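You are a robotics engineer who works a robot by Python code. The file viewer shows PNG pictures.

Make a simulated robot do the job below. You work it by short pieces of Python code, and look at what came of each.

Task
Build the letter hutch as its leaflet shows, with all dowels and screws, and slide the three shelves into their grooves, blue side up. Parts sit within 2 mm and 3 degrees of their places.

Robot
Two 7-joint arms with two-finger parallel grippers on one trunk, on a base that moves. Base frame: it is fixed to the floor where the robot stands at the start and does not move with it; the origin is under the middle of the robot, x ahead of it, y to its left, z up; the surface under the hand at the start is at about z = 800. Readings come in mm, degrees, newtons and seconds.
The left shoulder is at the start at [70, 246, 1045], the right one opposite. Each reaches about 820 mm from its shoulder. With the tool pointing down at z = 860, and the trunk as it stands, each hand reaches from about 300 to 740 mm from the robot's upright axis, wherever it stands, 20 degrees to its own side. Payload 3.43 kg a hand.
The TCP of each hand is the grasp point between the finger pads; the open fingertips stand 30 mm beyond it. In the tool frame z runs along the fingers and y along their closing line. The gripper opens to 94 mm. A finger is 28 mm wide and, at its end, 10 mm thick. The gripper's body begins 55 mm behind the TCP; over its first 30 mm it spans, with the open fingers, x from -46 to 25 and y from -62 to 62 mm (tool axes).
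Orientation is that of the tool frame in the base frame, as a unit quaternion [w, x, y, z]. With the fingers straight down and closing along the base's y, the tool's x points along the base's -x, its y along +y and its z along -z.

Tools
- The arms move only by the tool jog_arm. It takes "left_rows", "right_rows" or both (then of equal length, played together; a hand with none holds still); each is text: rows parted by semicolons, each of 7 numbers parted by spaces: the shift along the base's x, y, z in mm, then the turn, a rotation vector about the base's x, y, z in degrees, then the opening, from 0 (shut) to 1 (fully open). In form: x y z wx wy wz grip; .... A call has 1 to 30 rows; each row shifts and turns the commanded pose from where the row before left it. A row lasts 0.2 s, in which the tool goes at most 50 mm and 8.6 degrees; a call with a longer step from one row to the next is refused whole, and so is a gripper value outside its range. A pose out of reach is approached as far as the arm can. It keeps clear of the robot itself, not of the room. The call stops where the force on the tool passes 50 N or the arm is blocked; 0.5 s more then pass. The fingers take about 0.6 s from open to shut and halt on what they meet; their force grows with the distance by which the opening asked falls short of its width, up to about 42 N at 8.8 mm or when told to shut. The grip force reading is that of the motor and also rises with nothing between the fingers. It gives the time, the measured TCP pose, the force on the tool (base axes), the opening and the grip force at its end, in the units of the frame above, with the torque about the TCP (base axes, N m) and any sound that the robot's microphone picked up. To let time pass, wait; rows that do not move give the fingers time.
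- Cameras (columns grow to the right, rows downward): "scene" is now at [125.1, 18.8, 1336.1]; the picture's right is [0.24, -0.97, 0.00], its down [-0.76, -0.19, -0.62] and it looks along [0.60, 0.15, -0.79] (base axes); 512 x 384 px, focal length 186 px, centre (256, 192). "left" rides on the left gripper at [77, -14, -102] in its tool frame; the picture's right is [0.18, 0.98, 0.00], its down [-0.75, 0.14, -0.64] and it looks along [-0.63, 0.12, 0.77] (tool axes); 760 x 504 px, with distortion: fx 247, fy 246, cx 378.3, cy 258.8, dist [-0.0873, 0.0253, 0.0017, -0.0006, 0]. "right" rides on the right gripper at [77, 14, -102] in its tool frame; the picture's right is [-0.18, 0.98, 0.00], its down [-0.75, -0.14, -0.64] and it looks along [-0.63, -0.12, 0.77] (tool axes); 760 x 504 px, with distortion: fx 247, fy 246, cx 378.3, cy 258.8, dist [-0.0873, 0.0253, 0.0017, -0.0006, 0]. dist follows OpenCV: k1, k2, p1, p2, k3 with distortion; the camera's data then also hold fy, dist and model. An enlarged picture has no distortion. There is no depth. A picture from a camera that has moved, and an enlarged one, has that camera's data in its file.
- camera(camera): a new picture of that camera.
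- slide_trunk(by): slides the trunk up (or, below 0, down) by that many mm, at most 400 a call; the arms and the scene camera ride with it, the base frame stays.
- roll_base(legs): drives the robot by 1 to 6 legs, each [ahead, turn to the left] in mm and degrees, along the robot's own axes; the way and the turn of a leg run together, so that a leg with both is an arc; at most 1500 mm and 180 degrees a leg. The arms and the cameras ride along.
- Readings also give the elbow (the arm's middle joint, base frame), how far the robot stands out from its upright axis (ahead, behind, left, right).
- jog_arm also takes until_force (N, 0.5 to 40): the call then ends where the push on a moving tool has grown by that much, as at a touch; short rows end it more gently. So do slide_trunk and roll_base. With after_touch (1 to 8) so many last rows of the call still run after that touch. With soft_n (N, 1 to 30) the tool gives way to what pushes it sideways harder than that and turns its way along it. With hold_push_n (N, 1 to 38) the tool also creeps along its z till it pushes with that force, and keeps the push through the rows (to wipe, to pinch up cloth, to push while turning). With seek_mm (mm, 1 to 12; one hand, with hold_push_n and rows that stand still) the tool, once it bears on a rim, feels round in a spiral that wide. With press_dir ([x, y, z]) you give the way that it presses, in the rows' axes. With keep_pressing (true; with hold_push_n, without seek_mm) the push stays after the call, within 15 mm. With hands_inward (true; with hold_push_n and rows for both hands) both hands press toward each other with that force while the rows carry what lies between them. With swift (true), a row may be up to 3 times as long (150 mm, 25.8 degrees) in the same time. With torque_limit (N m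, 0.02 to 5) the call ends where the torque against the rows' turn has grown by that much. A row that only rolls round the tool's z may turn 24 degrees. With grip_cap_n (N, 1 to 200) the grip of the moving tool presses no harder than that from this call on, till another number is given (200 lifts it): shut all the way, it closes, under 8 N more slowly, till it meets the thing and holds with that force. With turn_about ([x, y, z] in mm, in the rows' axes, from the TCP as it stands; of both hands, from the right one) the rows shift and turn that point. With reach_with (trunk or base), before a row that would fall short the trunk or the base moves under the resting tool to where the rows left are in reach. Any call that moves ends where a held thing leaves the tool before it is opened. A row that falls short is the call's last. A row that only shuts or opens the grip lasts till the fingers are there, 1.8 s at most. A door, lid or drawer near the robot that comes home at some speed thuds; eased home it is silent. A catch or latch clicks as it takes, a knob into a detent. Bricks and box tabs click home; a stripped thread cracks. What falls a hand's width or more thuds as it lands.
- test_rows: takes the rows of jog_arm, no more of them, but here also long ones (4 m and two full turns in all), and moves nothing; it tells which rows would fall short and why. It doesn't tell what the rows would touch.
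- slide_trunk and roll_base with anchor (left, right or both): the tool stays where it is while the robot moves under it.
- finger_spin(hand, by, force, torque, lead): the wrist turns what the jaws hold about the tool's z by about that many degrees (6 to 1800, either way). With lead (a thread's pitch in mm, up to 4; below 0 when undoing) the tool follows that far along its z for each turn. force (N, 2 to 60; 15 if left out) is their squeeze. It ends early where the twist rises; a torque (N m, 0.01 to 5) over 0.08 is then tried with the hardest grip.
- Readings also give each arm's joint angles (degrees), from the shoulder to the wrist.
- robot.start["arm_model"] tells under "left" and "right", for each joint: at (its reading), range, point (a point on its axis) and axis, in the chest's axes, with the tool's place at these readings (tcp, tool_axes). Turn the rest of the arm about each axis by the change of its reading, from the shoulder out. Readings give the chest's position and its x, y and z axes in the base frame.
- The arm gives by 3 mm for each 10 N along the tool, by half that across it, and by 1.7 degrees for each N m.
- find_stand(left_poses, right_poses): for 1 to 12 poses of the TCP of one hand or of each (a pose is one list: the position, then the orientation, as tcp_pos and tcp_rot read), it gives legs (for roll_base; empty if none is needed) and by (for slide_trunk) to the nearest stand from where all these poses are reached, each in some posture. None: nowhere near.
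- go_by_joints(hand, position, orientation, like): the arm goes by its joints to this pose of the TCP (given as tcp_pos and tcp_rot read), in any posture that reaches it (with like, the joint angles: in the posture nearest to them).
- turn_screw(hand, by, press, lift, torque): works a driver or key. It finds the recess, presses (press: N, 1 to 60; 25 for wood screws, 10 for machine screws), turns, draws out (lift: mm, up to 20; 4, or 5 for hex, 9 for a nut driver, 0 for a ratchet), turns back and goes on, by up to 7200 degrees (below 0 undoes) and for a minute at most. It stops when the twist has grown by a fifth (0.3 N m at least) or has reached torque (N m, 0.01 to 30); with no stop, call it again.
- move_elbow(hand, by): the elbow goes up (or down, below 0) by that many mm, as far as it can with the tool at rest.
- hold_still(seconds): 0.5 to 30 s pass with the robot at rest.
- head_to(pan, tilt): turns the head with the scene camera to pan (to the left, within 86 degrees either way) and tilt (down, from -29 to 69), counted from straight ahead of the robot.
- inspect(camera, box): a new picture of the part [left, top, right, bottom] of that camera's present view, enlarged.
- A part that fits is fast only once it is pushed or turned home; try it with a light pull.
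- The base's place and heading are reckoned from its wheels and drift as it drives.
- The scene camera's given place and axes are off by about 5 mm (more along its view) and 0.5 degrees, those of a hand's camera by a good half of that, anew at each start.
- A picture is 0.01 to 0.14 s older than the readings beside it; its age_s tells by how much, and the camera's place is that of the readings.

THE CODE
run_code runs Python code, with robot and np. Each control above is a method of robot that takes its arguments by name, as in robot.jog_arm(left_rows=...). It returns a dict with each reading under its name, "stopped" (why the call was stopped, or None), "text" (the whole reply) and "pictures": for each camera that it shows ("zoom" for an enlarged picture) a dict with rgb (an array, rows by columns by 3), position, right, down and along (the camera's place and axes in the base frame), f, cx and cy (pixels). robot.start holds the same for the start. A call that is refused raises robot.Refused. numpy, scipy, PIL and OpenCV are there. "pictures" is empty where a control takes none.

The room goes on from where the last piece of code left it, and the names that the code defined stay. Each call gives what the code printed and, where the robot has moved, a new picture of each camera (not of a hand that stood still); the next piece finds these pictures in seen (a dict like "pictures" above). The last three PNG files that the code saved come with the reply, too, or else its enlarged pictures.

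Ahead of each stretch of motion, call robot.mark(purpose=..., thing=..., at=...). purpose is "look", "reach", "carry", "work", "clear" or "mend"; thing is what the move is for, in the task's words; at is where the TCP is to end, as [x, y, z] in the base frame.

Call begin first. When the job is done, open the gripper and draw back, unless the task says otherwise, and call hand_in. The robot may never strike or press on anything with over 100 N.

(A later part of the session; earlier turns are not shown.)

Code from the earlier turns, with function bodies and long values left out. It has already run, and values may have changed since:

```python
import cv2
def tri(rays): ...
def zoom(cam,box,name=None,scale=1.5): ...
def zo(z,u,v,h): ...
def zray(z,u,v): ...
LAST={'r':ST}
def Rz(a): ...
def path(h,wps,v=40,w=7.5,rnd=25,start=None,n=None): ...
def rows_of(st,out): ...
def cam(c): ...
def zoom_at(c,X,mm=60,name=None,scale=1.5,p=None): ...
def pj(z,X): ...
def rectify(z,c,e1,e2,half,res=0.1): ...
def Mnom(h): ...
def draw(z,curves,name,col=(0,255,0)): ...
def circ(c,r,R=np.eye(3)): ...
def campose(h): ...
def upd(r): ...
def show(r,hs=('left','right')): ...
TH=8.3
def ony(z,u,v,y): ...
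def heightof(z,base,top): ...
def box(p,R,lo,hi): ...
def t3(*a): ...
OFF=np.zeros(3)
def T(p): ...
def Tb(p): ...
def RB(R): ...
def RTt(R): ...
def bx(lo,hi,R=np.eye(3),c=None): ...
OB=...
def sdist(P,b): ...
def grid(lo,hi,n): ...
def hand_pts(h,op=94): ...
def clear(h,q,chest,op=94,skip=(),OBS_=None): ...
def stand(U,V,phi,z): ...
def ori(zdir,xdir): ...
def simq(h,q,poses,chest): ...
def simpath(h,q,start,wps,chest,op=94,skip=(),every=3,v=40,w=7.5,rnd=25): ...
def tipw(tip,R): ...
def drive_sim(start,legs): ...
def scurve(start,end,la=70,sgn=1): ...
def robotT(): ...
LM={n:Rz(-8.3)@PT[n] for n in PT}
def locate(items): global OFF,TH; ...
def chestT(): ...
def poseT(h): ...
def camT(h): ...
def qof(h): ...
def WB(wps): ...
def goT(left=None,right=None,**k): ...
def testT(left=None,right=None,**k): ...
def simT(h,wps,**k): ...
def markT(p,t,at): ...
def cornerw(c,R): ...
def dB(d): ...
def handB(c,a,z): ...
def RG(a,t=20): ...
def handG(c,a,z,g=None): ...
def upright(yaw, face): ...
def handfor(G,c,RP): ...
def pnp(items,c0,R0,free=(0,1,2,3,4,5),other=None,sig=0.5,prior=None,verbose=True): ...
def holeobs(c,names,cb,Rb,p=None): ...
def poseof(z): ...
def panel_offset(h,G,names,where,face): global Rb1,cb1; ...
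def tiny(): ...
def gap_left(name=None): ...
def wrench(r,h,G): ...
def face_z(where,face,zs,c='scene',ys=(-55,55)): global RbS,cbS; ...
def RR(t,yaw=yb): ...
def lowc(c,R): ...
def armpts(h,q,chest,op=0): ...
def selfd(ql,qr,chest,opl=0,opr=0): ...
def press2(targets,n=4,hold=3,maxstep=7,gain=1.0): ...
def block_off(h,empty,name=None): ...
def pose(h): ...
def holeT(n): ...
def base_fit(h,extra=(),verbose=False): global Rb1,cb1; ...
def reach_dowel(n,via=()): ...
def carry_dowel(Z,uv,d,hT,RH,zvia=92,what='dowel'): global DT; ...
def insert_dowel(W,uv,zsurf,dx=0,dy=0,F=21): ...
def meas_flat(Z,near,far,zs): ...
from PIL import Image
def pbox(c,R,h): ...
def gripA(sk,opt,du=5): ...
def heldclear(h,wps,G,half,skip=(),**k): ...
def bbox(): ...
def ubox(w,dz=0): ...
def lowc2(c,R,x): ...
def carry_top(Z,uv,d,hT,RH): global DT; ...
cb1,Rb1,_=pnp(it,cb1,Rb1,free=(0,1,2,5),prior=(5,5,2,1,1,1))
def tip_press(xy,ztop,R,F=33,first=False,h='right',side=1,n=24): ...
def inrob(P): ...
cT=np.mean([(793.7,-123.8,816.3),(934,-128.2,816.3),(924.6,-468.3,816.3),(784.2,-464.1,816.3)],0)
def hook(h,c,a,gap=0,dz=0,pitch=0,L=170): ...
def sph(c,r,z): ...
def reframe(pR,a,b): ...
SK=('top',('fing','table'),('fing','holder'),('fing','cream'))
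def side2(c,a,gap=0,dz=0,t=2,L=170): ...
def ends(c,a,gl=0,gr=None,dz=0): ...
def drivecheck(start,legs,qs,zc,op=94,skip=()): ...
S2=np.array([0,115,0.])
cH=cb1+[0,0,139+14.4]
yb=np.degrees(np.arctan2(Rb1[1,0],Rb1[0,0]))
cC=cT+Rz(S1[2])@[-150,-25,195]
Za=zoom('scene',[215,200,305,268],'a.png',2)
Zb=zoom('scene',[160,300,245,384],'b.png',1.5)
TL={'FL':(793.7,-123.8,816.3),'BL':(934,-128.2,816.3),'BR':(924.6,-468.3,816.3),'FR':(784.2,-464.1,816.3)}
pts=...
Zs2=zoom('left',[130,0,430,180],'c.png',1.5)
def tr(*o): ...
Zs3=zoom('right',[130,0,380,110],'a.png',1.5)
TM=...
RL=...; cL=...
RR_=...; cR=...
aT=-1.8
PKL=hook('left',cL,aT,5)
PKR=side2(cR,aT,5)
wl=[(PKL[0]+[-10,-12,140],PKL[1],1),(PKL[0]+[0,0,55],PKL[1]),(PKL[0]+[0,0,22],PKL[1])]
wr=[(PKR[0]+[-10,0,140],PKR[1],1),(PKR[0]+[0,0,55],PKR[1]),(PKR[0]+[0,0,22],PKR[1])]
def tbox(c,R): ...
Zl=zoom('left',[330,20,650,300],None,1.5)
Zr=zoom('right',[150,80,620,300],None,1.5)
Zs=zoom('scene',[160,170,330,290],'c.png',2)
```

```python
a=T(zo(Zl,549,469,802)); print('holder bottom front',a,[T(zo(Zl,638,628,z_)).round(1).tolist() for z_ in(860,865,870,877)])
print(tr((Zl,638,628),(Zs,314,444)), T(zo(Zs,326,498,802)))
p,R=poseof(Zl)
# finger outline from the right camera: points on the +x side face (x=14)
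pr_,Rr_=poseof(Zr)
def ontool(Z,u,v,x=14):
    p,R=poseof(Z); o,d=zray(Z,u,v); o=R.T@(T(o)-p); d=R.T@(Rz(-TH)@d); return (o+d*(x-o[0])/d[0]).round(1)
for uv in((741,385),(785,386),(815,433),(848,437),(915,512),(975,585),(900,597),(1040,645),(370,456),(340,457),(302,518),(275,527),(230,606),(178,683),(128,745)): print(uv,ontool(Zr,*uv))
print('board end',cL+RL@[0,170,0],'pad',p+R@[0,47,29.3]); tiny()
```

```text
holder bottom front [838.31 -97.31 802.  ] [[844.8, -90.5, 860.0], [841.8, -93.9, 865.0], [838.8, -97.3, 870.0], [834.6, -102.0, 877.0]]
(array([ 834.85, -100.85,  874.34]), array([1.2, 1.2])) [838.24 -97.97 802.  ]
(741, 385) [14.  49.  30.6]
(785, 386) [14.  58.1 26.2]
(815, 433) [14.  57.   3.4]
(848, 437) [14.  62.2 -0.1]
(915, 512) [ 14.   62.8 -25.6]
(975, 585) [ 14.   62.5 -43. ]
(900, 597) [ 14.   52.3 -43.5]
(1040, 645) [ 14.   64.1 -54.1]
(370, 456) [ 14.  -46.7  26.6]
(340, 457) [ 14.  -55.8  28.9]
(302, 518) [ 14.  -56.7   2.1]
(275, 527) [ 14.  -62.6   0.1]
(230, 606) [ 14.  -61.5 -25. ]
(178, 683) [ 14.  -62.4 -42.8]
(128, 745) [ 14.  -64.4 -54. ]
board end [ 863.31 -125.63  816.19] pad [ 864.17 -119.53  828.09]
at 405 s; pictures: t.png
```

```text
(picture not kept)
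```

```python
cL,RL,_=pnp([(Zl,540,258,TM['FL']),(Zl,348,735,TM['BL']),(Zl,368,385.5,TM['hFL']),(Zl,293.5,650.5,TM['hBL'])],cL,RL,free=(0,1,2,5))
cR,RR_,_=pnp([(Zr,299,431,TM['FR']),(Zr,817,337,TM['BR']),(Zr,363,316.5,TM['hFR']),(Zr,692.5,248.5,TM['hBR'])],cR,RR_,free=(0,1,2,5))
PKL=hook('left',cL,aT,1.8); PKR=side2(cR,aT,3)
r=goT(left=[(PKL[0]+[0,0,14],PKL[1]),(PKL[0],PKL[1])],right=[(PKR[0]+[0,0,12],PKR[1]),(PKR[0],PKR[1])],v=4.5,rnd=1,hold=1,until_force=4)
def topfit(h,c0,R0,free=(0,1,2,5),keys=None,verbose=False):
    P=cam(h); keys=keys or {'left':('hFL','hBL'),'right':('hFR','hBR'),'scene':('hFL','hBL','hFR','hBR')}[h]; it=[]
    for k in keys:
        X=Tb(c0+R0@np.array(TM[k])); z=zoom_at(h,X,30,p=P)
        if z is None: continue
        o=csink(z,X)
        if o is None: print(k,'no'); continue
        it.append((z,*pj(z,o)[0],TM[k]))
    return it,P
def csink(z,X):
    im,a,b=rectify(z,X,(0,-1,0),(-1,0,0),10); im=im.astype(float); s=(im[...,0]-im[...,2])/(im.sum(2)+1); g=im.mean(2)
    ring=lambda A:np.median(np.r_[A[0],A[-1],A[:,0],A[:,-1]])
    m=((s>ring(s)+0.06)|(g<0.6*ring(g))).astype(np.uint8); m=cv2.morphologyEx(m,cv2.MORPH_CLOSE,np.ones((15,15),np.uint8))
    cs,_=cv2.findContours(m,cv2.RETR_EXTERNAL,cv2.CHAIN_APPROX_NONE)
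    if not cs: return None
    c=max(cs,key=cv2.contourArea); (u,v),rad=cv2.minEnclosingCircle(c)
    if not 3.6<rad*0.1<5.0: print('rad',rad*.1); return None
    return np.array(X)+(a[0]+u*.1)*np.array([0,-1,0])+(b[0]+v*.1)*np.array([-1,0,0])
for h,c0,R0,e in(('left',cL,RL,[0,47,29.3]),('right',cR,RR_,[14,0,29.3])):
    it,P=topfit(h,c0,R0); c,Rr2,_=pnp(it,c0,R0,free=(0,1,2,5),verbose=False); p,R=poseof(P); print(h,len(it),c,'contact in board frame',Rr2.T@(p+R@e-c))
Zs=zoom('scene',[195,195,320,270],'c.png',2)
```

```text
pnp [ 857.92 -295.01  817.  ] d [ 0.19  0.53  0.82  0.    0.   -0.03] sd [0.44 0.16 0.48 0.15] other [] 
  res [-0.1, -0.2, -0.1, -0.9, 0.2, 0.1, -0.1, 1.0]
pnp [ 859.56 -294.3   816.83] d [ 0.26  0.04 -0.23  0.    0.   -0.05] sd [0.44 0.16 0.38 0.14] other [] 
  res [-0.6, -0.4, 0.3, -0.7, 0.4, 0.3, -0.2, 0.7]
t 407.5 stopped: None
  left [875.2 -52.7 842.2] z [0.017, -0.125, -0.992] y [-0.103, 0.987, -0.126] F [-0.1, 0.1, 0.2]  T [0.03, 0.02, 0.02] open 93.3 gf 0.1 q [105, -12, 9, 60, 14, -48, 35] elb [636, 70, 1245]
  right [ 909.5 -366.8  836.1] z [-0.004, 0.028, -1.0] y [0.995, 0.099, -0.001] F [0.0, -0.6, 1.2]  T [-0.01, 0.0, 0.01] open 93.9 gf 0.0 q [74, 19, 90, 36, 61, 88, -108] elb [593, -420, 1122]
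   {'stops so far': '1, the hardest at 86 N'}
left 2 [ 857.93 -295.74  815.84] contact in board frame [ -0.15 172.3  -10.78]
right 2 [ 860.24 -294.51  817.75] contact in board frame [   0.17 -173.57  -11.72]
at 408 s; pictures: scene, right, left, c.png
```

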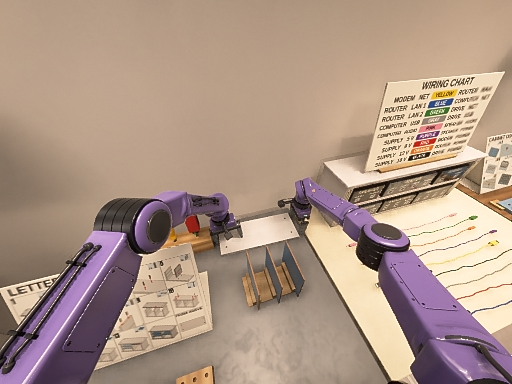

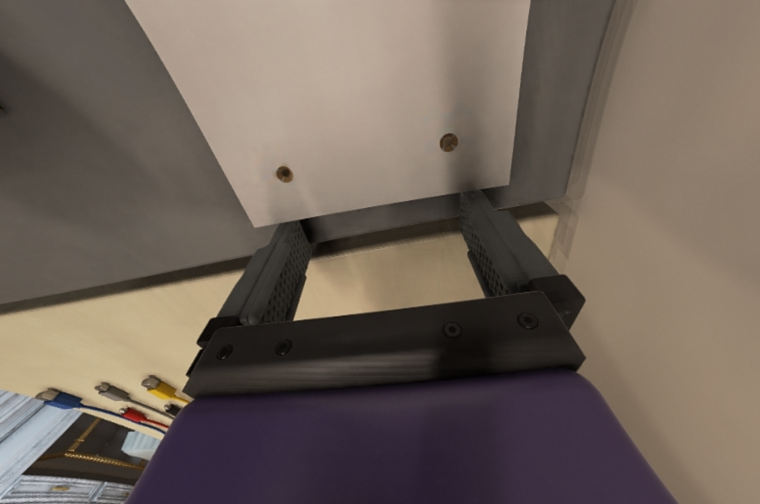

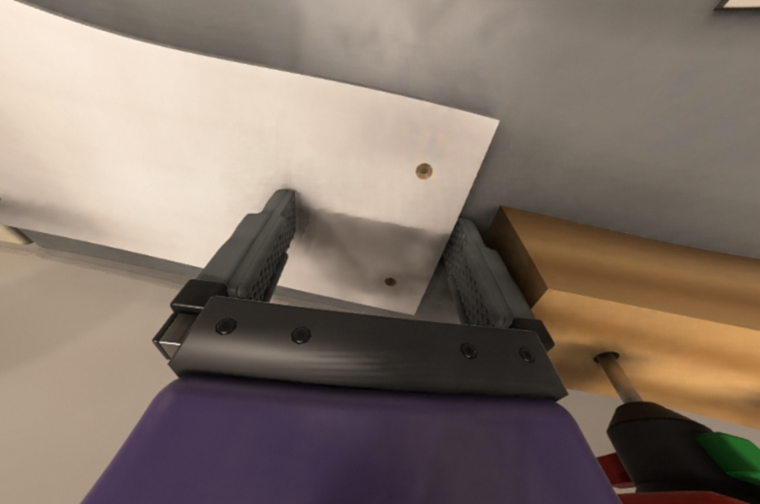

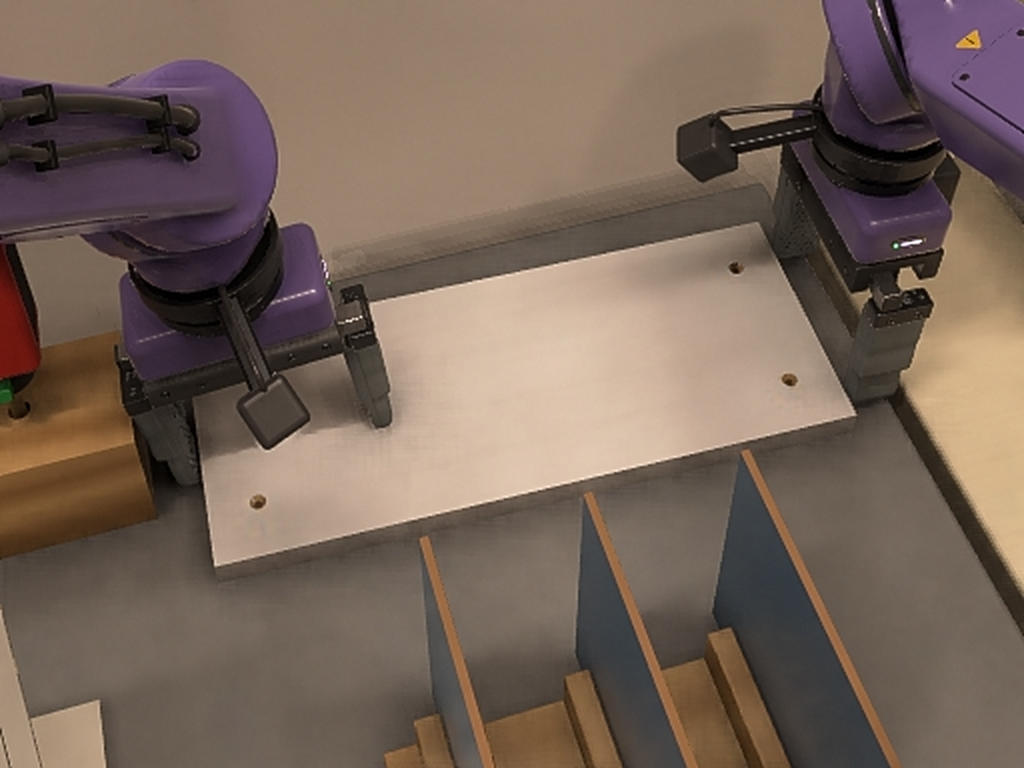

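```python
markT('carry','top board',side2(cH,yb)[0])
ax=dB(Rz(aT)@[0,1,0])
def both(rows,**kw):
    """rows: list of (shift base, rotvec) for both hands"""
    s=';'.join(' '.join('%.3f'%x for x in np.r_[r_,np.zeros(6-len(r_)),1]) for r_ in rows)
    r=upd(robot.jog_arm(left_rows=s,right_rows=s,**kw)); show(r); return r
r=upd(robot.jog_arm(left_rows='%.2f %.2f 0 0 0 0 1;0 0 0 0 0 0 1'%tuple(-2.3*ax[:2]),right_rows='%.2f %.2f 0 0 0 0 1;0 0 0 0 0 0 1'%tuple(3.3*ax[:2]))); show(r)
r=both([[0,0,0]]*3,hold_push_n=18,hands_inward=True); print(r['text'][:600])
tiny()
```

```text
t 408.1 stopped: None
  left [876.8 -55.3 842.1] z [0.016, -0.123, -0.992] y [-0.103, 0.987, -0.124] F [-0.3, 1.6, 0.8]  T [0.09, 0.02, 0.05] open 93.6 gf 0.5 q [105, -12, 9, 60, 14, -49, 36] elb [634, 70, 1245]
  right [ 910.1 -365.5  835.4] z [-0.006, 0.027, -1.0] y [0.995, 0.102, -0.003] F [0.0, -2.1, 0.5]  T [-0.05, -0.03, 0.07] open 93.9 gf 0.1 q [74, 19, 90, 36, 61, 88, -108] elb [591, -421, 1118]
   {'stops so far': '1, the hardest at 86 N'}
t 409.1 stopped: None
  left [876.9 -55.6 840.4] z [0.011, -0.105, -0.994] y [-0.101, 0.989, -0.106] F [-1.4, 16.2, -0.3] [-0.86, 12.26, -0.44] T [0.58, -0.03, -0.06] open 94.0 gf 4.2 q [104, -13, 9, 58, 14, -50, 37] elb [637, 65, 1239]
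  right [ 909.9 -365.   835.4] z [-0.0, 0.008, -1.0] y [0.995, 0.099, 0.0] F [1.5, -16.6, -1.0] [0.95, -11.79, 0.09] T [-0.51, -0.04, 0.19] open 93.9 gf 0.1 q [74, 19, 89, 37, 60, 88, -106] elb [590, -424, 1122]
   {'stops so far': '1, the hardest at 86 N'}
t: 409.1
left_tcp_pos: [876.9, -55.6, 840.4]
left_tcp_rot: [0.003, -0.051, 0.997, -0.053]
left_force: [-1.4, 16.2, -0.3]
left_mean force: [-0.86, 12.26, -0.44]
left_wrist_torque: [0.58, -0.03, -0.06]
left_opening: 94.0
left_grasp_force: 4.2
left_joint angles: [104.5, -12.7, 8.7, 58.4, 13.7, -50.4, 37.1]
left_elbow: [636.7, 64.7, 1238.7]
right_tcp_pos: [909.9, -365.0, 835.4]
right_tcp_rot: [-0.003, 0.671, 0.741, 0.003]
right_force: [1.5, -16.6, -1.0]
right_mean force: [0.95, -11.79, 0.09]
right_wrist_torque: [-0.51, -0.04, 0.19]
right_opening: 93.9
right_grasp_force: 0.1
right_joint angles: [73
at 409 s; pictures: scene, left, t.png
```

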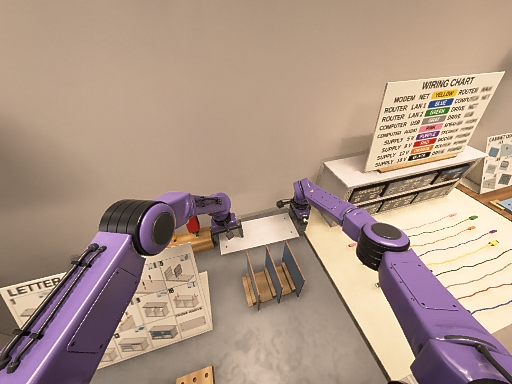

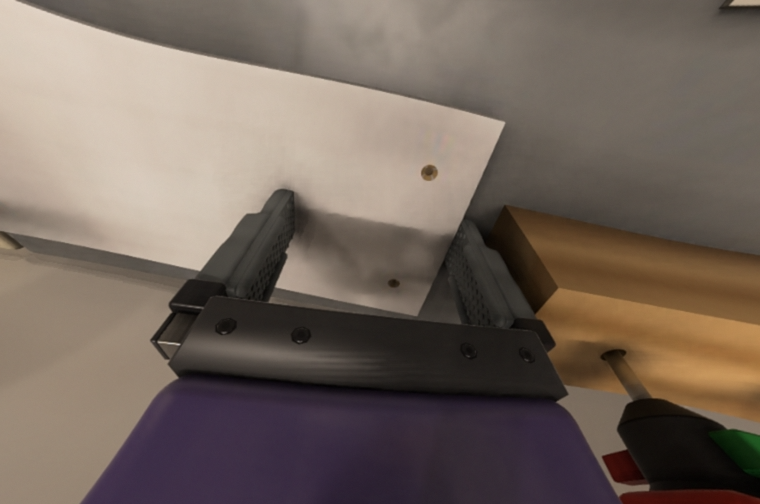

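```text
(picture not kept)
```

```python
GH={}
def inhand(verbose=True):
    out={}
    for h in('left','right'):
        P=cam(h); p,R=poseof(P)
        c0,R0=(p+R@GH[h][0],R@GH[h][1]) if h in GH else ((cL,RL) if h=='left' else (cR,RR_))
        it,P=topfit(h,c0,R0); c,Rr2,_=pnp(it,c0,R0,free=(0,1,2,5),verbose=False); GH[h]=(R.T@(c-p),R.T@Rr2)
        e=[0,47,29.3] if h=='left' else [14,0,29.3]
        out[h]=(c,Rr2)
        if verbose: print(h,len(it),c,round(np.degrees(np.arctan2(Rr2[1,0],Rr2[0,0])),2),'contact',Rr2.T@(p+R@e-c))
    return out
inhand()
r=both([[0,0,1.5],[0,0,3],[0,0,4],[0,0,3.5],[0,0,2],[0,0,0],[0,0,0]],hold_push_n=20,hands_inward=True)
inhand()
Zs=zoom('scene',[195,195,320,270],'c.png',2)
```

```text
left 2 [ 860.07 -295.78  816.96] -1.9 contact [ -0.31 170.04 -10.8 ]
right 2 [ 860.88 -294.92  817.76] -2.23 contact [   0.18 -171.19  -12.19]
t 410.9 stopped: None
  left [877.7 -56.6 853.5] z [0.007, -0.104, -0.995] y [-0.1, 0.99, -0.104] F [-1.8, 21.3, -1.9] [-2.0, 19.88, -2.24] T [0.45, -0.04, -0.09] open 94.0 gf 3.5 q [106, -13, 9, 60, 14, -51, 38] elb [630, 64, 1252]
  right [ 909.  -365.3  846.7] z [-0.003, 0.003, -1.0] y [0.995, 0.099, -0.003] F [3.1, -22.1, -2.7] [1.64, -19.99, -2.55] T [-0.55, 0.0, 0.14] open 93.9 gf 0.1 q [75, 20, 88, 40, 60, 90, -105] elb [595, -434, 1129]
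   {'stops so far': '1, the hardest at 86 N'}
left 2 [ 859.12 -296.61  829.4 ] -2.08 contact [ -0.35 169.96 -10.78]
right 2 [ 860.63 -295.34  828.37] -2.2 contact [   0.18 -171.15  -12.39]
at 411 s; pictures: scene, right, left, c.png
```

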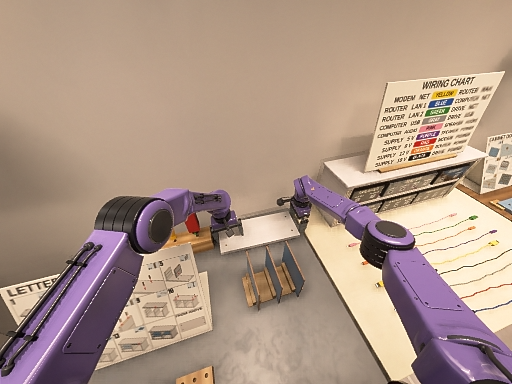

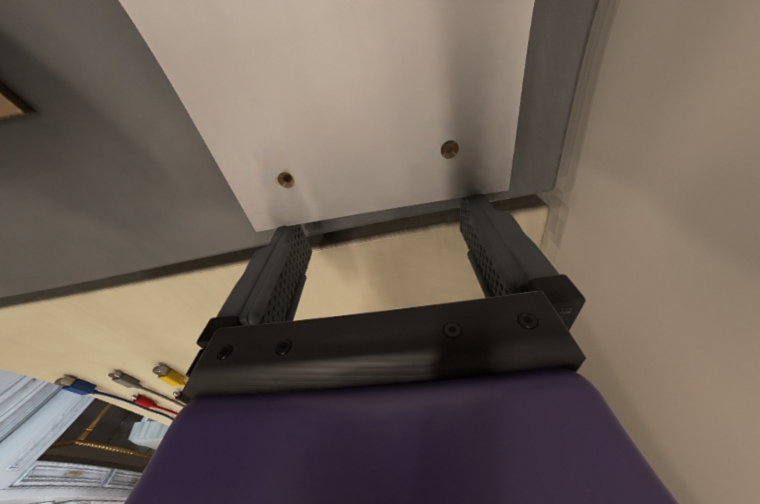

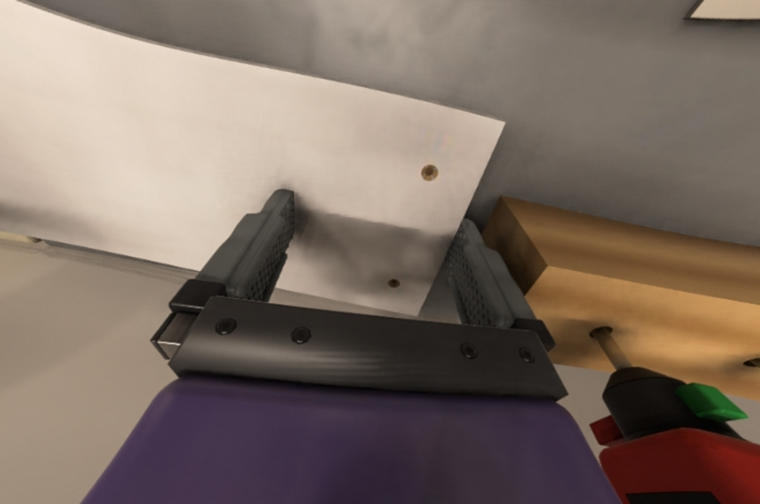

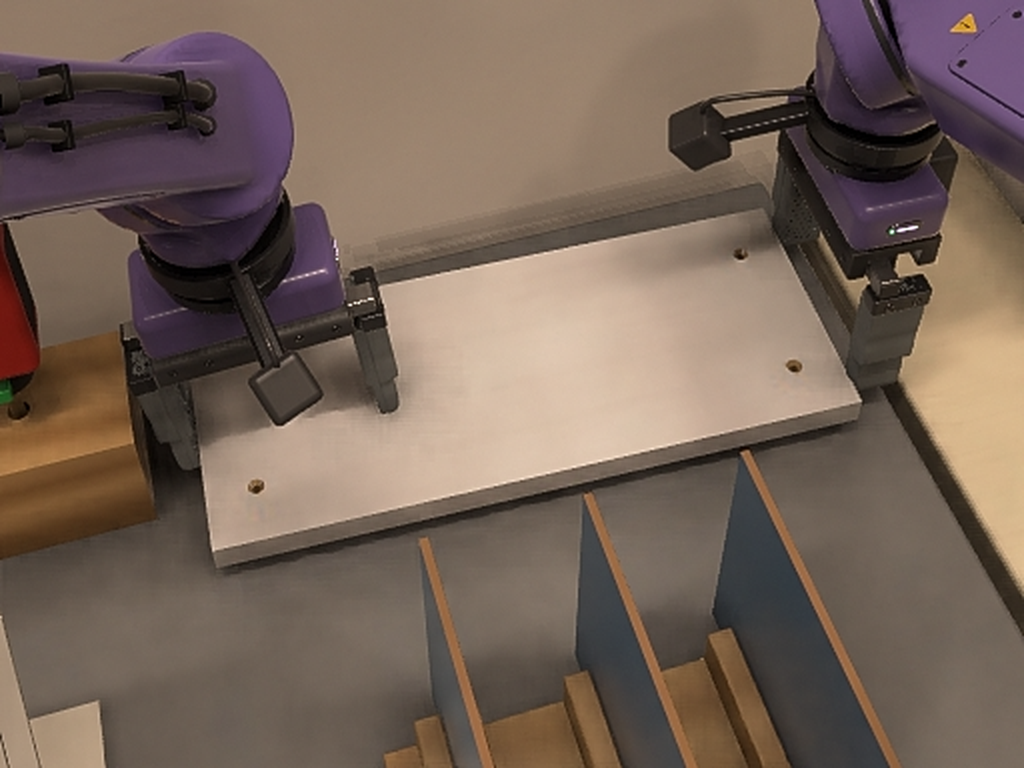

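```python
def rigid_rows(c0,a0,wps,v=25,w=3,rnd=25):
    st,o=path('right',[(Tb(c),Rz(a)) for c,a in wps],start=(Tb(c0),Rz(a0),1),v=v,w=w,rnd=rnd)
    return [np.array([float(x) for x in r_.split()[:6]]) for r_ in rows_of(st,o)]
def carry2(wps,F=20,hold=1,**k):
    o=inhand(False); c0=(o['left'][0]+o['right'][0])/2; a0=np.mean([np.degrees(np.arctan2(x[1][1,0],x[1][0,0])) for x in o.values()])
    rows=rigid_rows(c0,a0,wps,**k); ta=(Tb(c0)-np.array(LAST['r']['right_tcp_pos'])).tolist()
    print('from',c0,a0,len(rows))
    return both(rows+[np.zeros(6)]*hold,hold_push_n=F,hands_inward=True,turn_about=ta)
r=carry2([(cT+[-10,-8,150],-2.1),(cT+[-50,-6,190],-2.1),(cC+[0,4,0],-2.1)],v=24,rnd=30)
inhand()
P=cam('scene'); Image.fromarray(P['rgb']).resize((1024,768),Image.BICUBIC).save('a.png')
```

```text
from [ 859.85 -295.96  828.89] -2.1498647346793156 14
t 414.3 stopped: None
  left [ 723.   -68.2 1036.7] z [0.009, -0.102, -0.995] y [-0.102, 0.99, -0.102] F [-2.6, 22.5, -2.2]  T [0.51, -0.04, -0.05] open 94.1 gf 3.8 q [155, -10, 23, 108, 19, -48, 43] elb [498, 77, 1445]
  right [ 756.9 -376.1 1030.1] z [-0.002, 0.007, -1.0] y [0.995, 0.105, -0.001] F [1.4, -22.1, -2.6]  T [-0.63, 0.01, 0.11] open 93.9 gf 0.1 q [97, 58, 85, 104, 59, 109, -89] elb [488, -579, 1220]
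   {'stops so far': '1, the hardest at 86 N'}
left 2 [ 705.64 -286.94 1011.9 ] -1.82 contact [ -0.22 169.99 -10.94]
right 2 [ 707.83 -285.15 1011.64] -2.16 contact [   0.18 -171.14  -12.37]
at 414 s; pictures: scene, right, left, a.png
```

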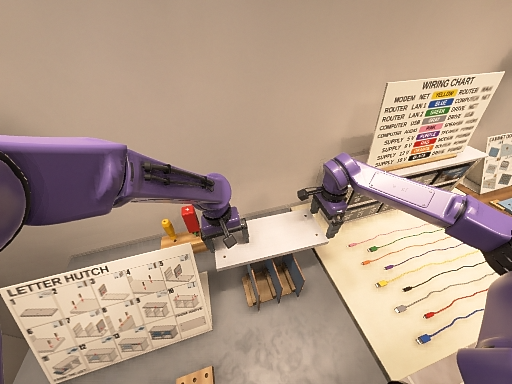

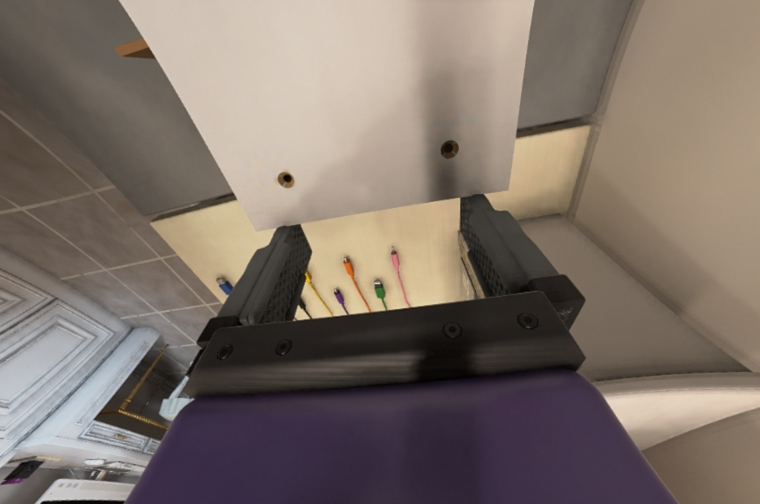

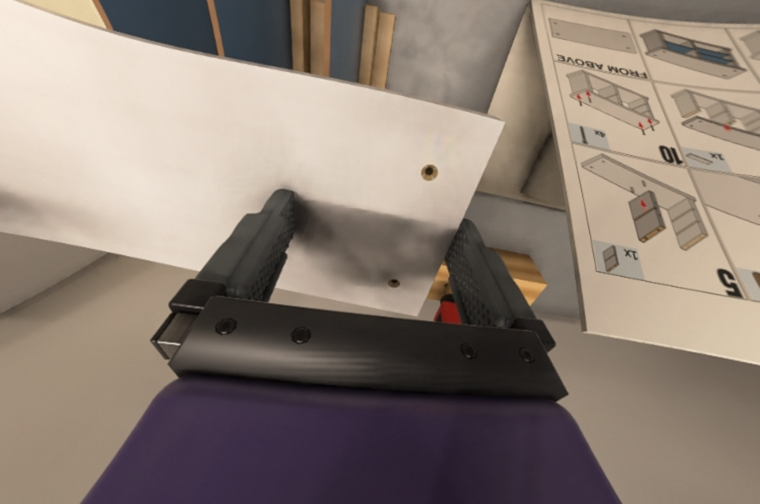

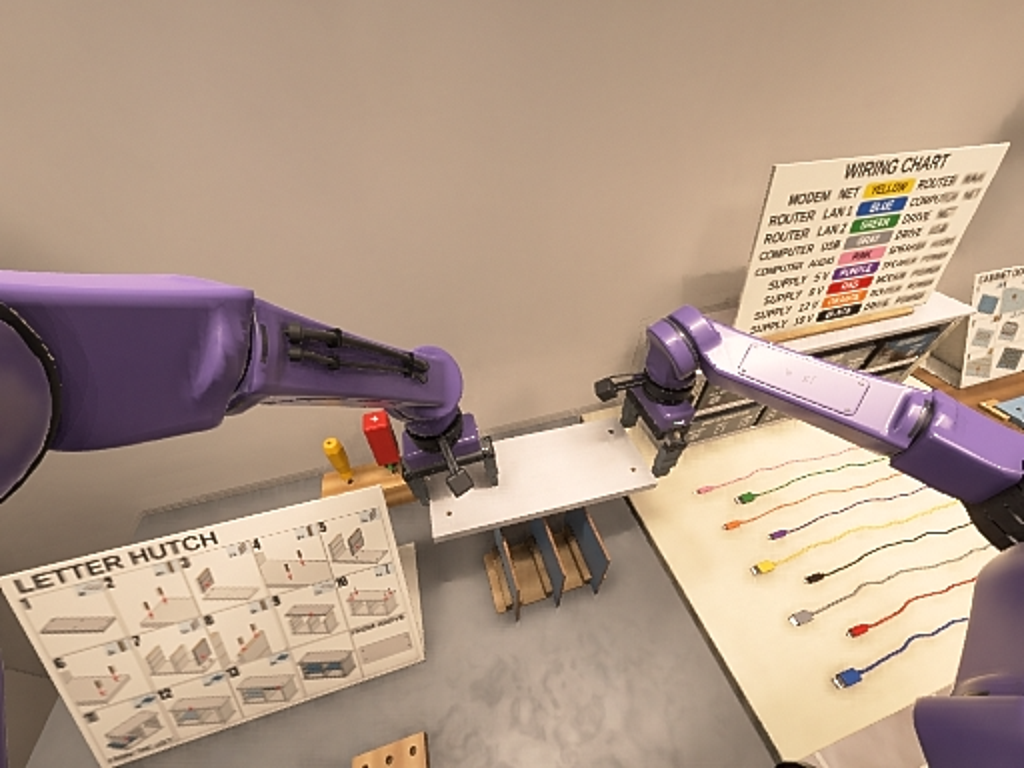

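```python
Zd=zoom('scene',[150,195,225,260],'b.png',2)
for z_ in (1031,): print('plus',T(zo(Zd,*[np.float64(x) for x in (0,0)],z_)))
THp,OFFp=TH,OFF.copy()
legs=scurve(robotT(),S2,la=55,sgn=-1); print(legs)
drivecheck(robotT(),legs,{h:qof(h) for h in('left','right')},chestT()[0][2])
r=upd(robot.roll_base(legs=legs)); show(r); print(robotT())
r=upd(robot.head_to(pan=12,tilt=50))
inhand()
P=cam('scene'); Image.fromarray(P['rgb']).resize((1280,960),Image.BICUBIC).save('a.png')
```

```text
plus [ 992.18  106.91 1031.  ]
[[-55.0, -37.1], [-249.7, 0.0], [-55.0, 48.6]]
((36, 'fing', 'leaflet', 'left'), 53, [260.0, -121.0, -11.0]) 53
t 422.3 stopped: None
  left [ 422.2  233.3 1035.9] z [0.027, -0.101, -0.995] y [-0.29, 0.951, -0.104] F [-5.5, 19.7, -1.1]  T [0.49, 0.06, -0.03] open 94.1 gf 4.0 q [155, -10, 23, 108, 19, -48, 43] elb [177, 336, 1444]
  right [ 514.   -63.5 1030.3] z [-0.004, 0.008, -1.0] y [0.956, 0.292, -0.002] F [6.0, -20.3, -3.0]  T [-0.6, -0.08, 0.15] open 93.9 gf 0.2 q [97, 58, 85, 104, 59, 109, -89] elb [289, -317, 1219]
   {'stops so far': '1, the hardest at 86 N'}
[  2.67 133.44  -0.48]
left 2 [ 470.92   51.81 1012.67] 9.38 contact [ -0.1  170.   -11.12]
right 2 [ 473.66   53.13 1012.97] 9.12 contact [   0.17 -171.21  -12.37]
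at 423 s; pictures: scene, right, left, b.png, a.png
```

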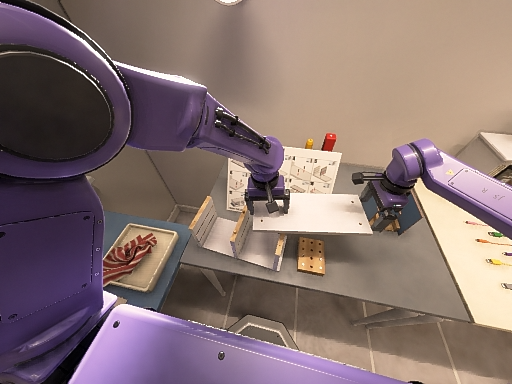

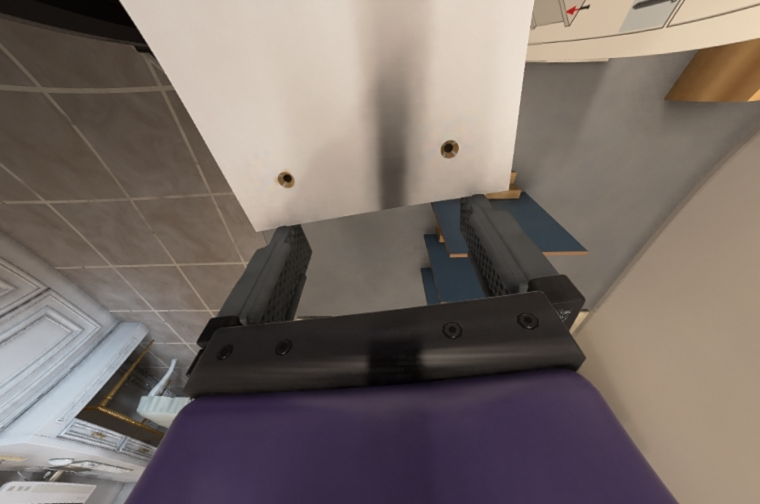

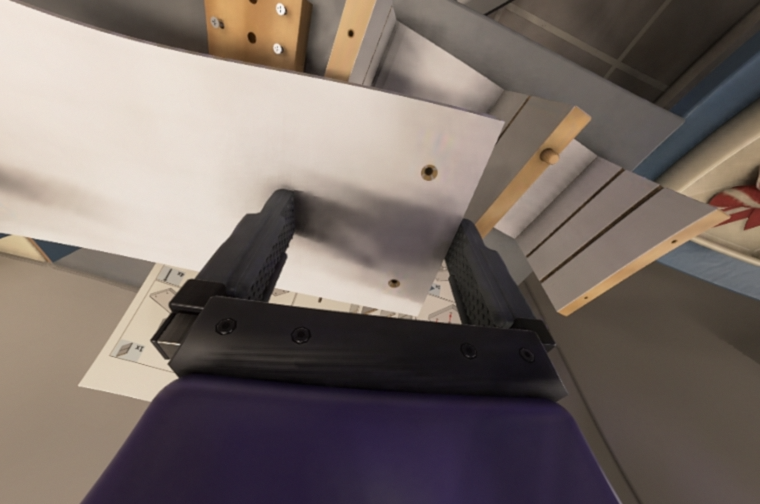

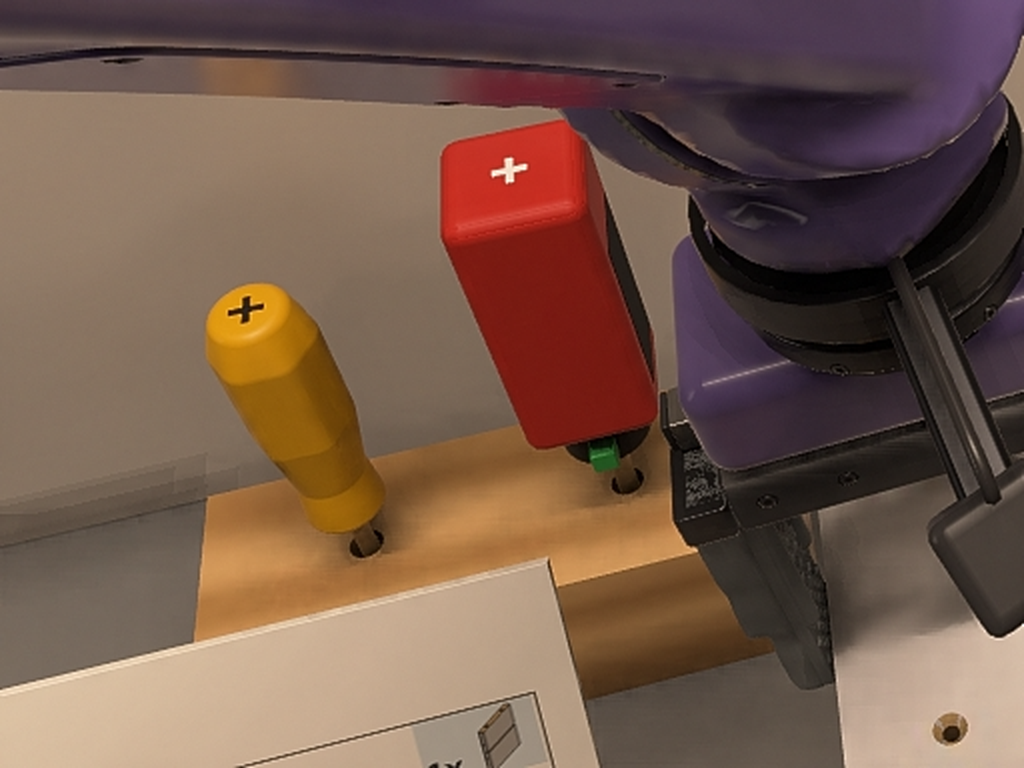

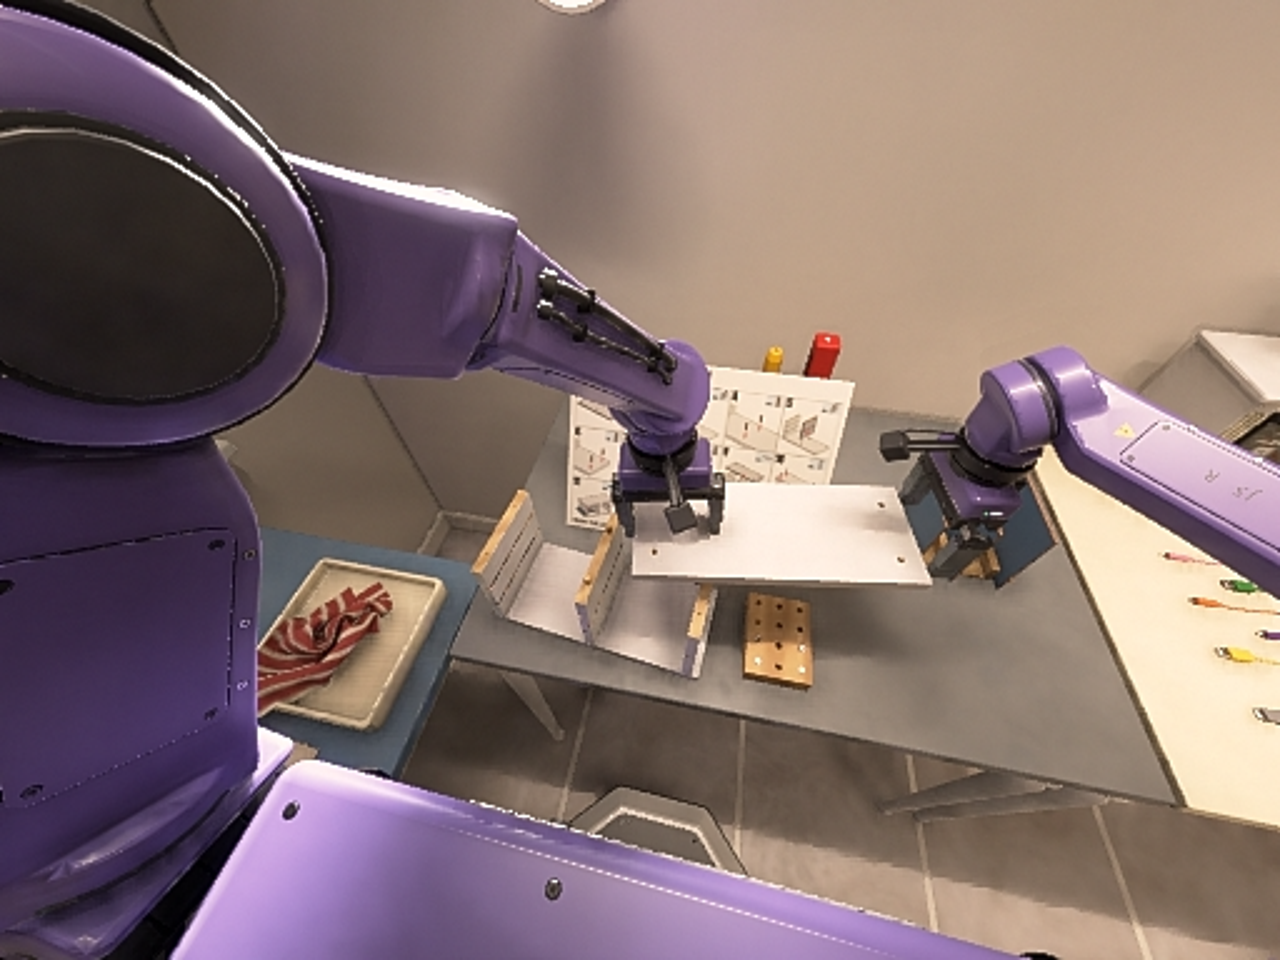

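```python
print('driver hole',[T(zo(Zd,627,481,z_)).round(1).tolist() for z_ in(870,872,874)],'plus',[T(zo(Zd,509,171,z_)).round(1).tolist() for z_ in(1025,1031,1037)])
print('top corners',[T(zo(Zd,u,v,1029)).round(1).tolist() for u,v in((441,146),(570,118),(586,211),(443,241))],'yellow hole',T(zo(Zd,366,543,872)))
Za=zoom('scene',[185,192,270,262],'a.png',2)
Zb=zoom('scene',[255,222,340,286],'b.png',2)
Zl=zoom('left',[490,70,750,330],'c.png',1.7)
```

```text
driver hole [[874.1, -45.4, 870.0], [872.6, -45.7, 872.0], [871.1, -46.1, 874.0]] plus [[875.9, -45.0, 1025.0], [869.8, -46.3, 1031.0], [863.7, -47.7, 1037.0]]
top corners [[888.0, -26.8, 1029.0], [888.7, -63.9, 1029.0], [849.4, -66.8, 1029.0], [849.6, -27.4, 1029.0]] yellow hole [872.67  39.09 872.  ]
at 423 s; pictures: a.png, b.png, c.png
```

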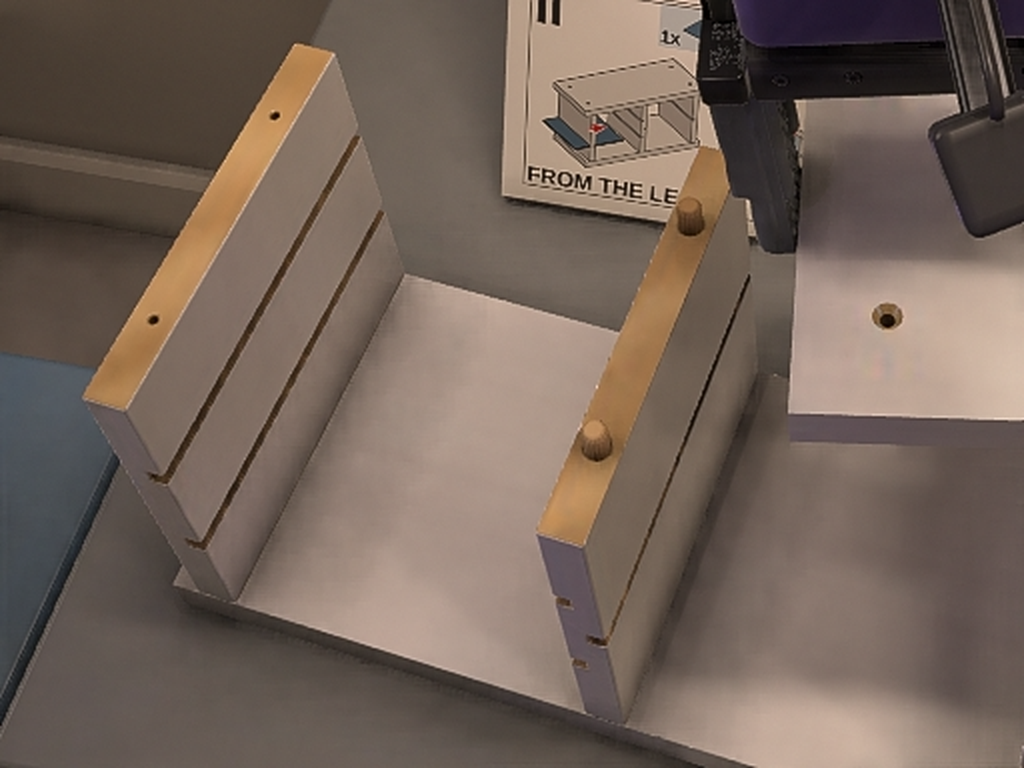

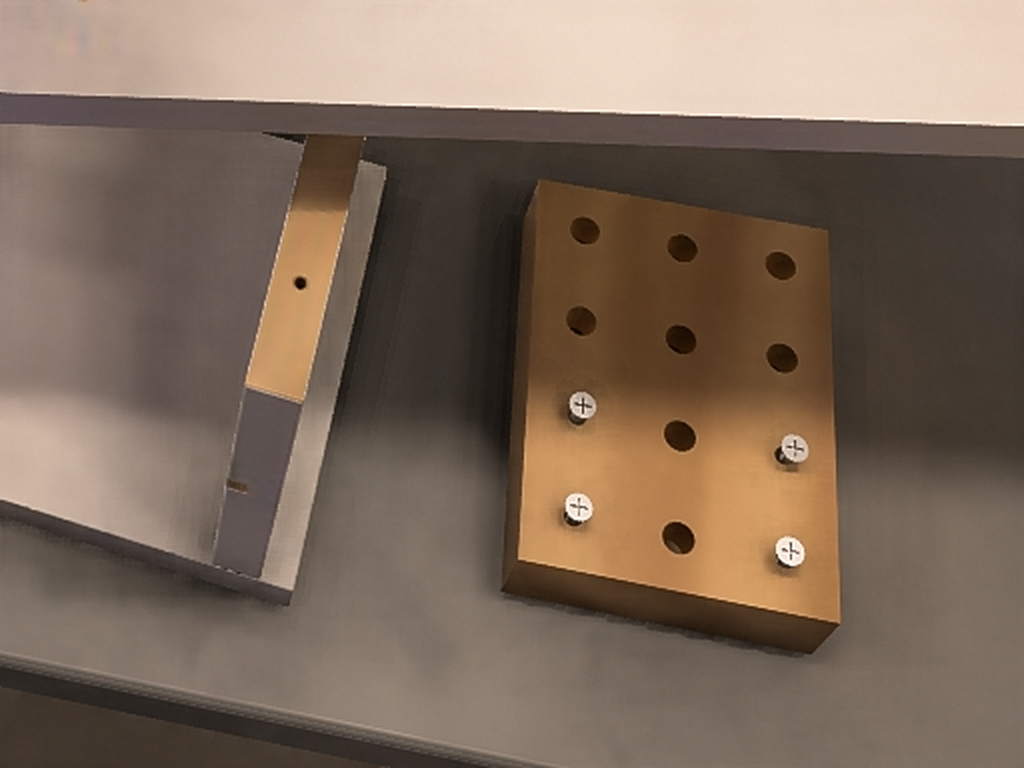

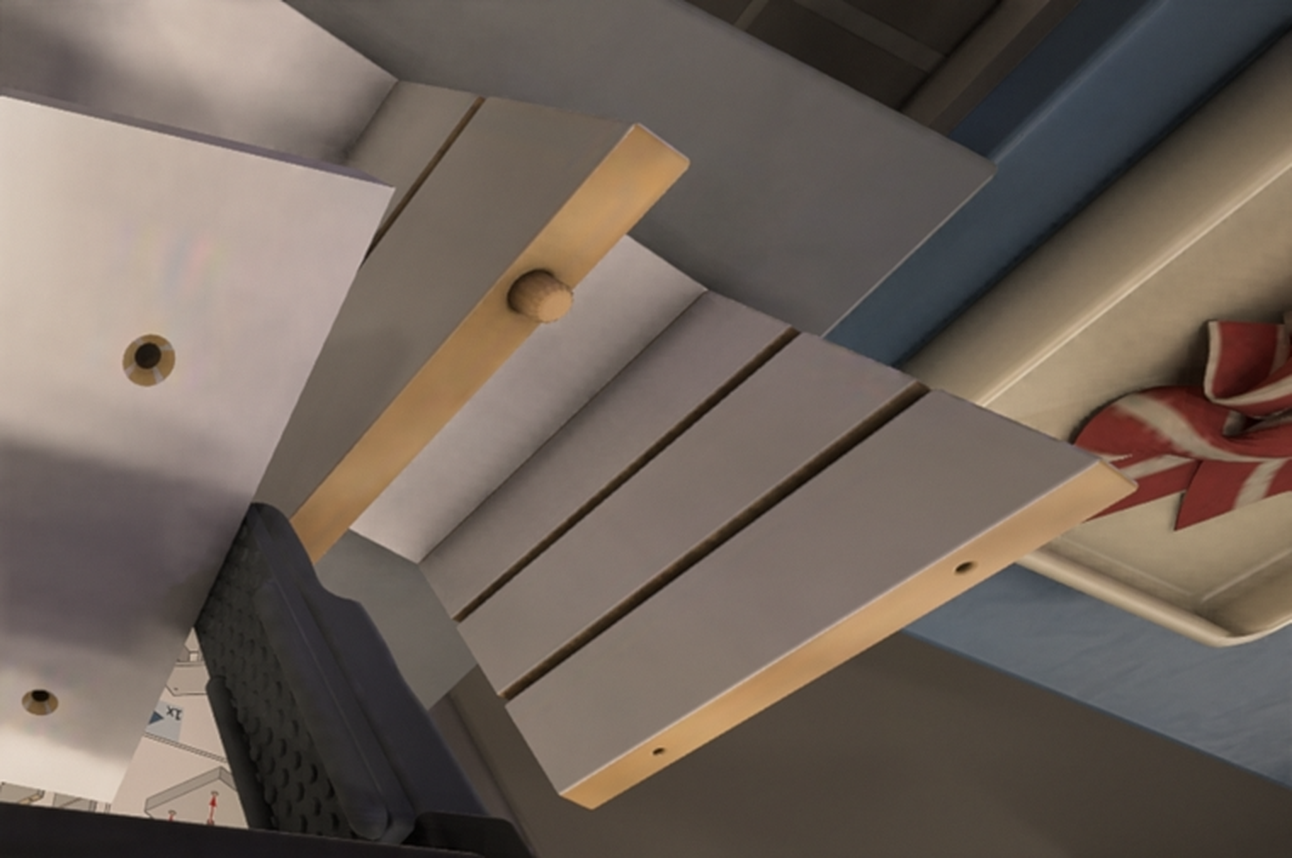

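```python
LM['drv']=np.array([870.3,-46.2,1031]); LM['drvhole']=np.array([872,-45.8,872.5])
locate([(Zb,539,180,LM['kBL']),(Zb,828,230,LM['kBR']),(Zb,517,560,LM['kFL']),(Zb,840,623,LM['kFR']),(Za,502,196,LM['lfBL']),(Zb,579,507,LM['s0L']),(Zb,795,448,LM['s1R'])])
print(robotT())
ih=[(Za,274.5,115.5,(40,144.6,139)),(Za,153,319.5,(-40,144.6,139)),(Zb,300,282.5,(-40,-144.6,139)),(Za,691,204,(39.8,0,149.5)),(Za,594.5,429,(-39.8,0,149.5)),
 (Za,83,398,(-69.6,151.8,139)),(Za,126,409,(-69.6,137.4,139)),(Za,536,533,(-69.6,7.2,139)),(Za,584,546,(-69.6,-7.2,139)),(Za,405,274,(69.6,137.4,0)),(Za,173,584,(-69.7,161.8,0)),
 (Zb,245,385,(-69.6,-137.4,139)),(Zb,302,402,(-69.6,-151.8,139)),(Zb,293,591,(-69.7,-161.8,0)),(Zb,386,167,(69.7,-161.8,0))]
cb1,Rb1,_=pnp(ih,cb1,Rb1,free=(0,1,2,5)); cbS,RbS,_=pnp(ih,cb1,Rb1)
yb=np.degrees(np.arctan2(Rb1[1,0],Rb1[0,0])); print(yb)
o=inhand()
it,P=topfit('scene',*o['left']); print(len(it)); cS,RS,_=pnp(it+[(Za,788,414,TM['FL'])],*o['left'])
tiny()
```

```text
TH 8.151536943905656 OFF [-2.33  4.9   0.  ] res [[0.2, -0.4], [0.1, -0.5], [0.0, 0.4], [0.1, 0.3], [-0.5, -0.5], [0.5, 0.9], [-0.3, -0.2]]
[  4.63 125.21  -0.95]
pnp [425.31 252.94 816.51] d [ 1.34  0.39 -1.51  0.    0.   -0.15] sd [0.19 0.12 0.4  0.04] other [] 
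  res [0.9, 0.8, 0.9, 0.1, 0.6, -0.1, -1.8, 2.6, 0.2, 0.2, -0.5, -1.2, -0.3, 0.5, -0.3, -1.2, -0.6, -0.2, -0.2, 0.4, -0.9, -0.5, 0.2, -0.6, 0.8, -0.5, -0.3, -0.3, 0.8, 1.3]
pnp [425.51 252.93 816.56] d [ 0.2  -0.01  0.05 -0.   -0.1   0.  ] sd [0.25 0.19 0.42 0.07 0.08 0.04] other [] 
  res [0.8, 0.7, 0.8, 0.2, 0.6, 0.1, -1.9, 2.6, 0.1, 0.4, -0.5, -1.0, -0.3, 0.7, -0.3, -1.0, -0.7, 0.0, -0.1, -0.3, -0.6, -0.9, 0.2, -0.3, 0.7, -0.2, -0.2, -0.8, 1.0, 0.6]
-6.197972508394512
left 2 [ 472.2    39.77 1012.67] 8.91 contact [ -0.11 169.98 -11.12]
right 2 [ 475.07   41.06 1012.92] 8.61 contact [   0.19 -171.2   -12.31]
rad 7.865281677246094
hBL no
3
pnp [ 472.1    40.79 1012.95] d [-0.1   1.02  0.28  0.48 -0.76  0.1 ] sd [1.21 0.2  2.16 0.74 0.51 0.34] other [] 
  res [-0.1, 0.1, 0.0, 0.0, -0.0, -0.0, 0.1, -0.1]
at 423 s; pictures: t.png
```

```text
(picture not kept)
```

```python
cH=cb1+[0,0,139+14.4]
r=carry2([(cH+[4,-25,36],yb+1),(cH+[0,0,16],yb)],v=24,w=2.2,rnd=20)
o=inhand()
it,P=topfit('scene',*o['left']); print(len(it))
Za=zoom('scene',[178,195,263,265],None,2); Zb=zoom('scene',[235,205,320,280],None,2)
hb=ubox(0)+ubox(144.6)+ubox(-144.6)
draw(Za,tbox(*o['left'])+hb,'a.png'); draw(Zb,tbox(*o['right'])+hb,'b.png')
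Zl=zoom('left',[300,60,540,220],None,1.5); draw(Zl,tbox(*o['left'])+ubox(144.6)+bbox(),'c.png')
```

```text
from [ 473.62   40.4  1012.77] 8.795967588989011 11
t 426.5 stopped: None
  left [ 373.8  420.7 1011.8] z [0.002, -0.126, -0.992] y [-0.038, 0.991, -0.126] F [-0.4, 0.0, 0.2]  T [-0.03, -0.03, 0.03] open 93.2 gf 0.1 q [157, 14, 2, 122, 1, -43, 12] elb [150, 466, 1450]
  right [ 387.3  152.7 1005.2] z [-0.005, 0.027, -1.0] y [0.999, 0.037, -0.004] F [0.8, -0.4, -0.5]  T [0.02, -0.03, -0.01] open 93.9 gf 0.0 q [90, 28, 89, 112, 56, 106, -35] elb [365, -191, 1200]
   {'stops so far': '1, the hardest at 86 N'}
rad 10.06591796875
hFL no
rad 11.028269195556641
hBL no
Traceback (most recent call last):
  File "code178", line 3, in <module>
    o=inhand()
  File "code173", line 7, in inhand
    it,P=topfit(h,c0,R0); c,Rr2,_=pnp(it,c0,R0,free=(0,1,2,5),verbose=False); GH[h]=(R.T@(c-p),R.T@Rr2)
                                  ~~~^^^^^^^^^^^^^^^^^^^^^^^^^^^^^^^^^^^^^^^
  File "code73", line 21, in pnp
    c,R,d=P(s.x); sd=np.sqrt(np.diag(np.linalg.inv(s.jac.T@s.jac)))
                                     ~~~~~~~~~~~~~^^^^^^^^^^^^^^^
numpy.linalg.LinAlgError: Singular matrix
at 426 s; pictures: scene, right, left, 1429_zoom.png, 1433_zoom.png, 1434_zoom.png
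```

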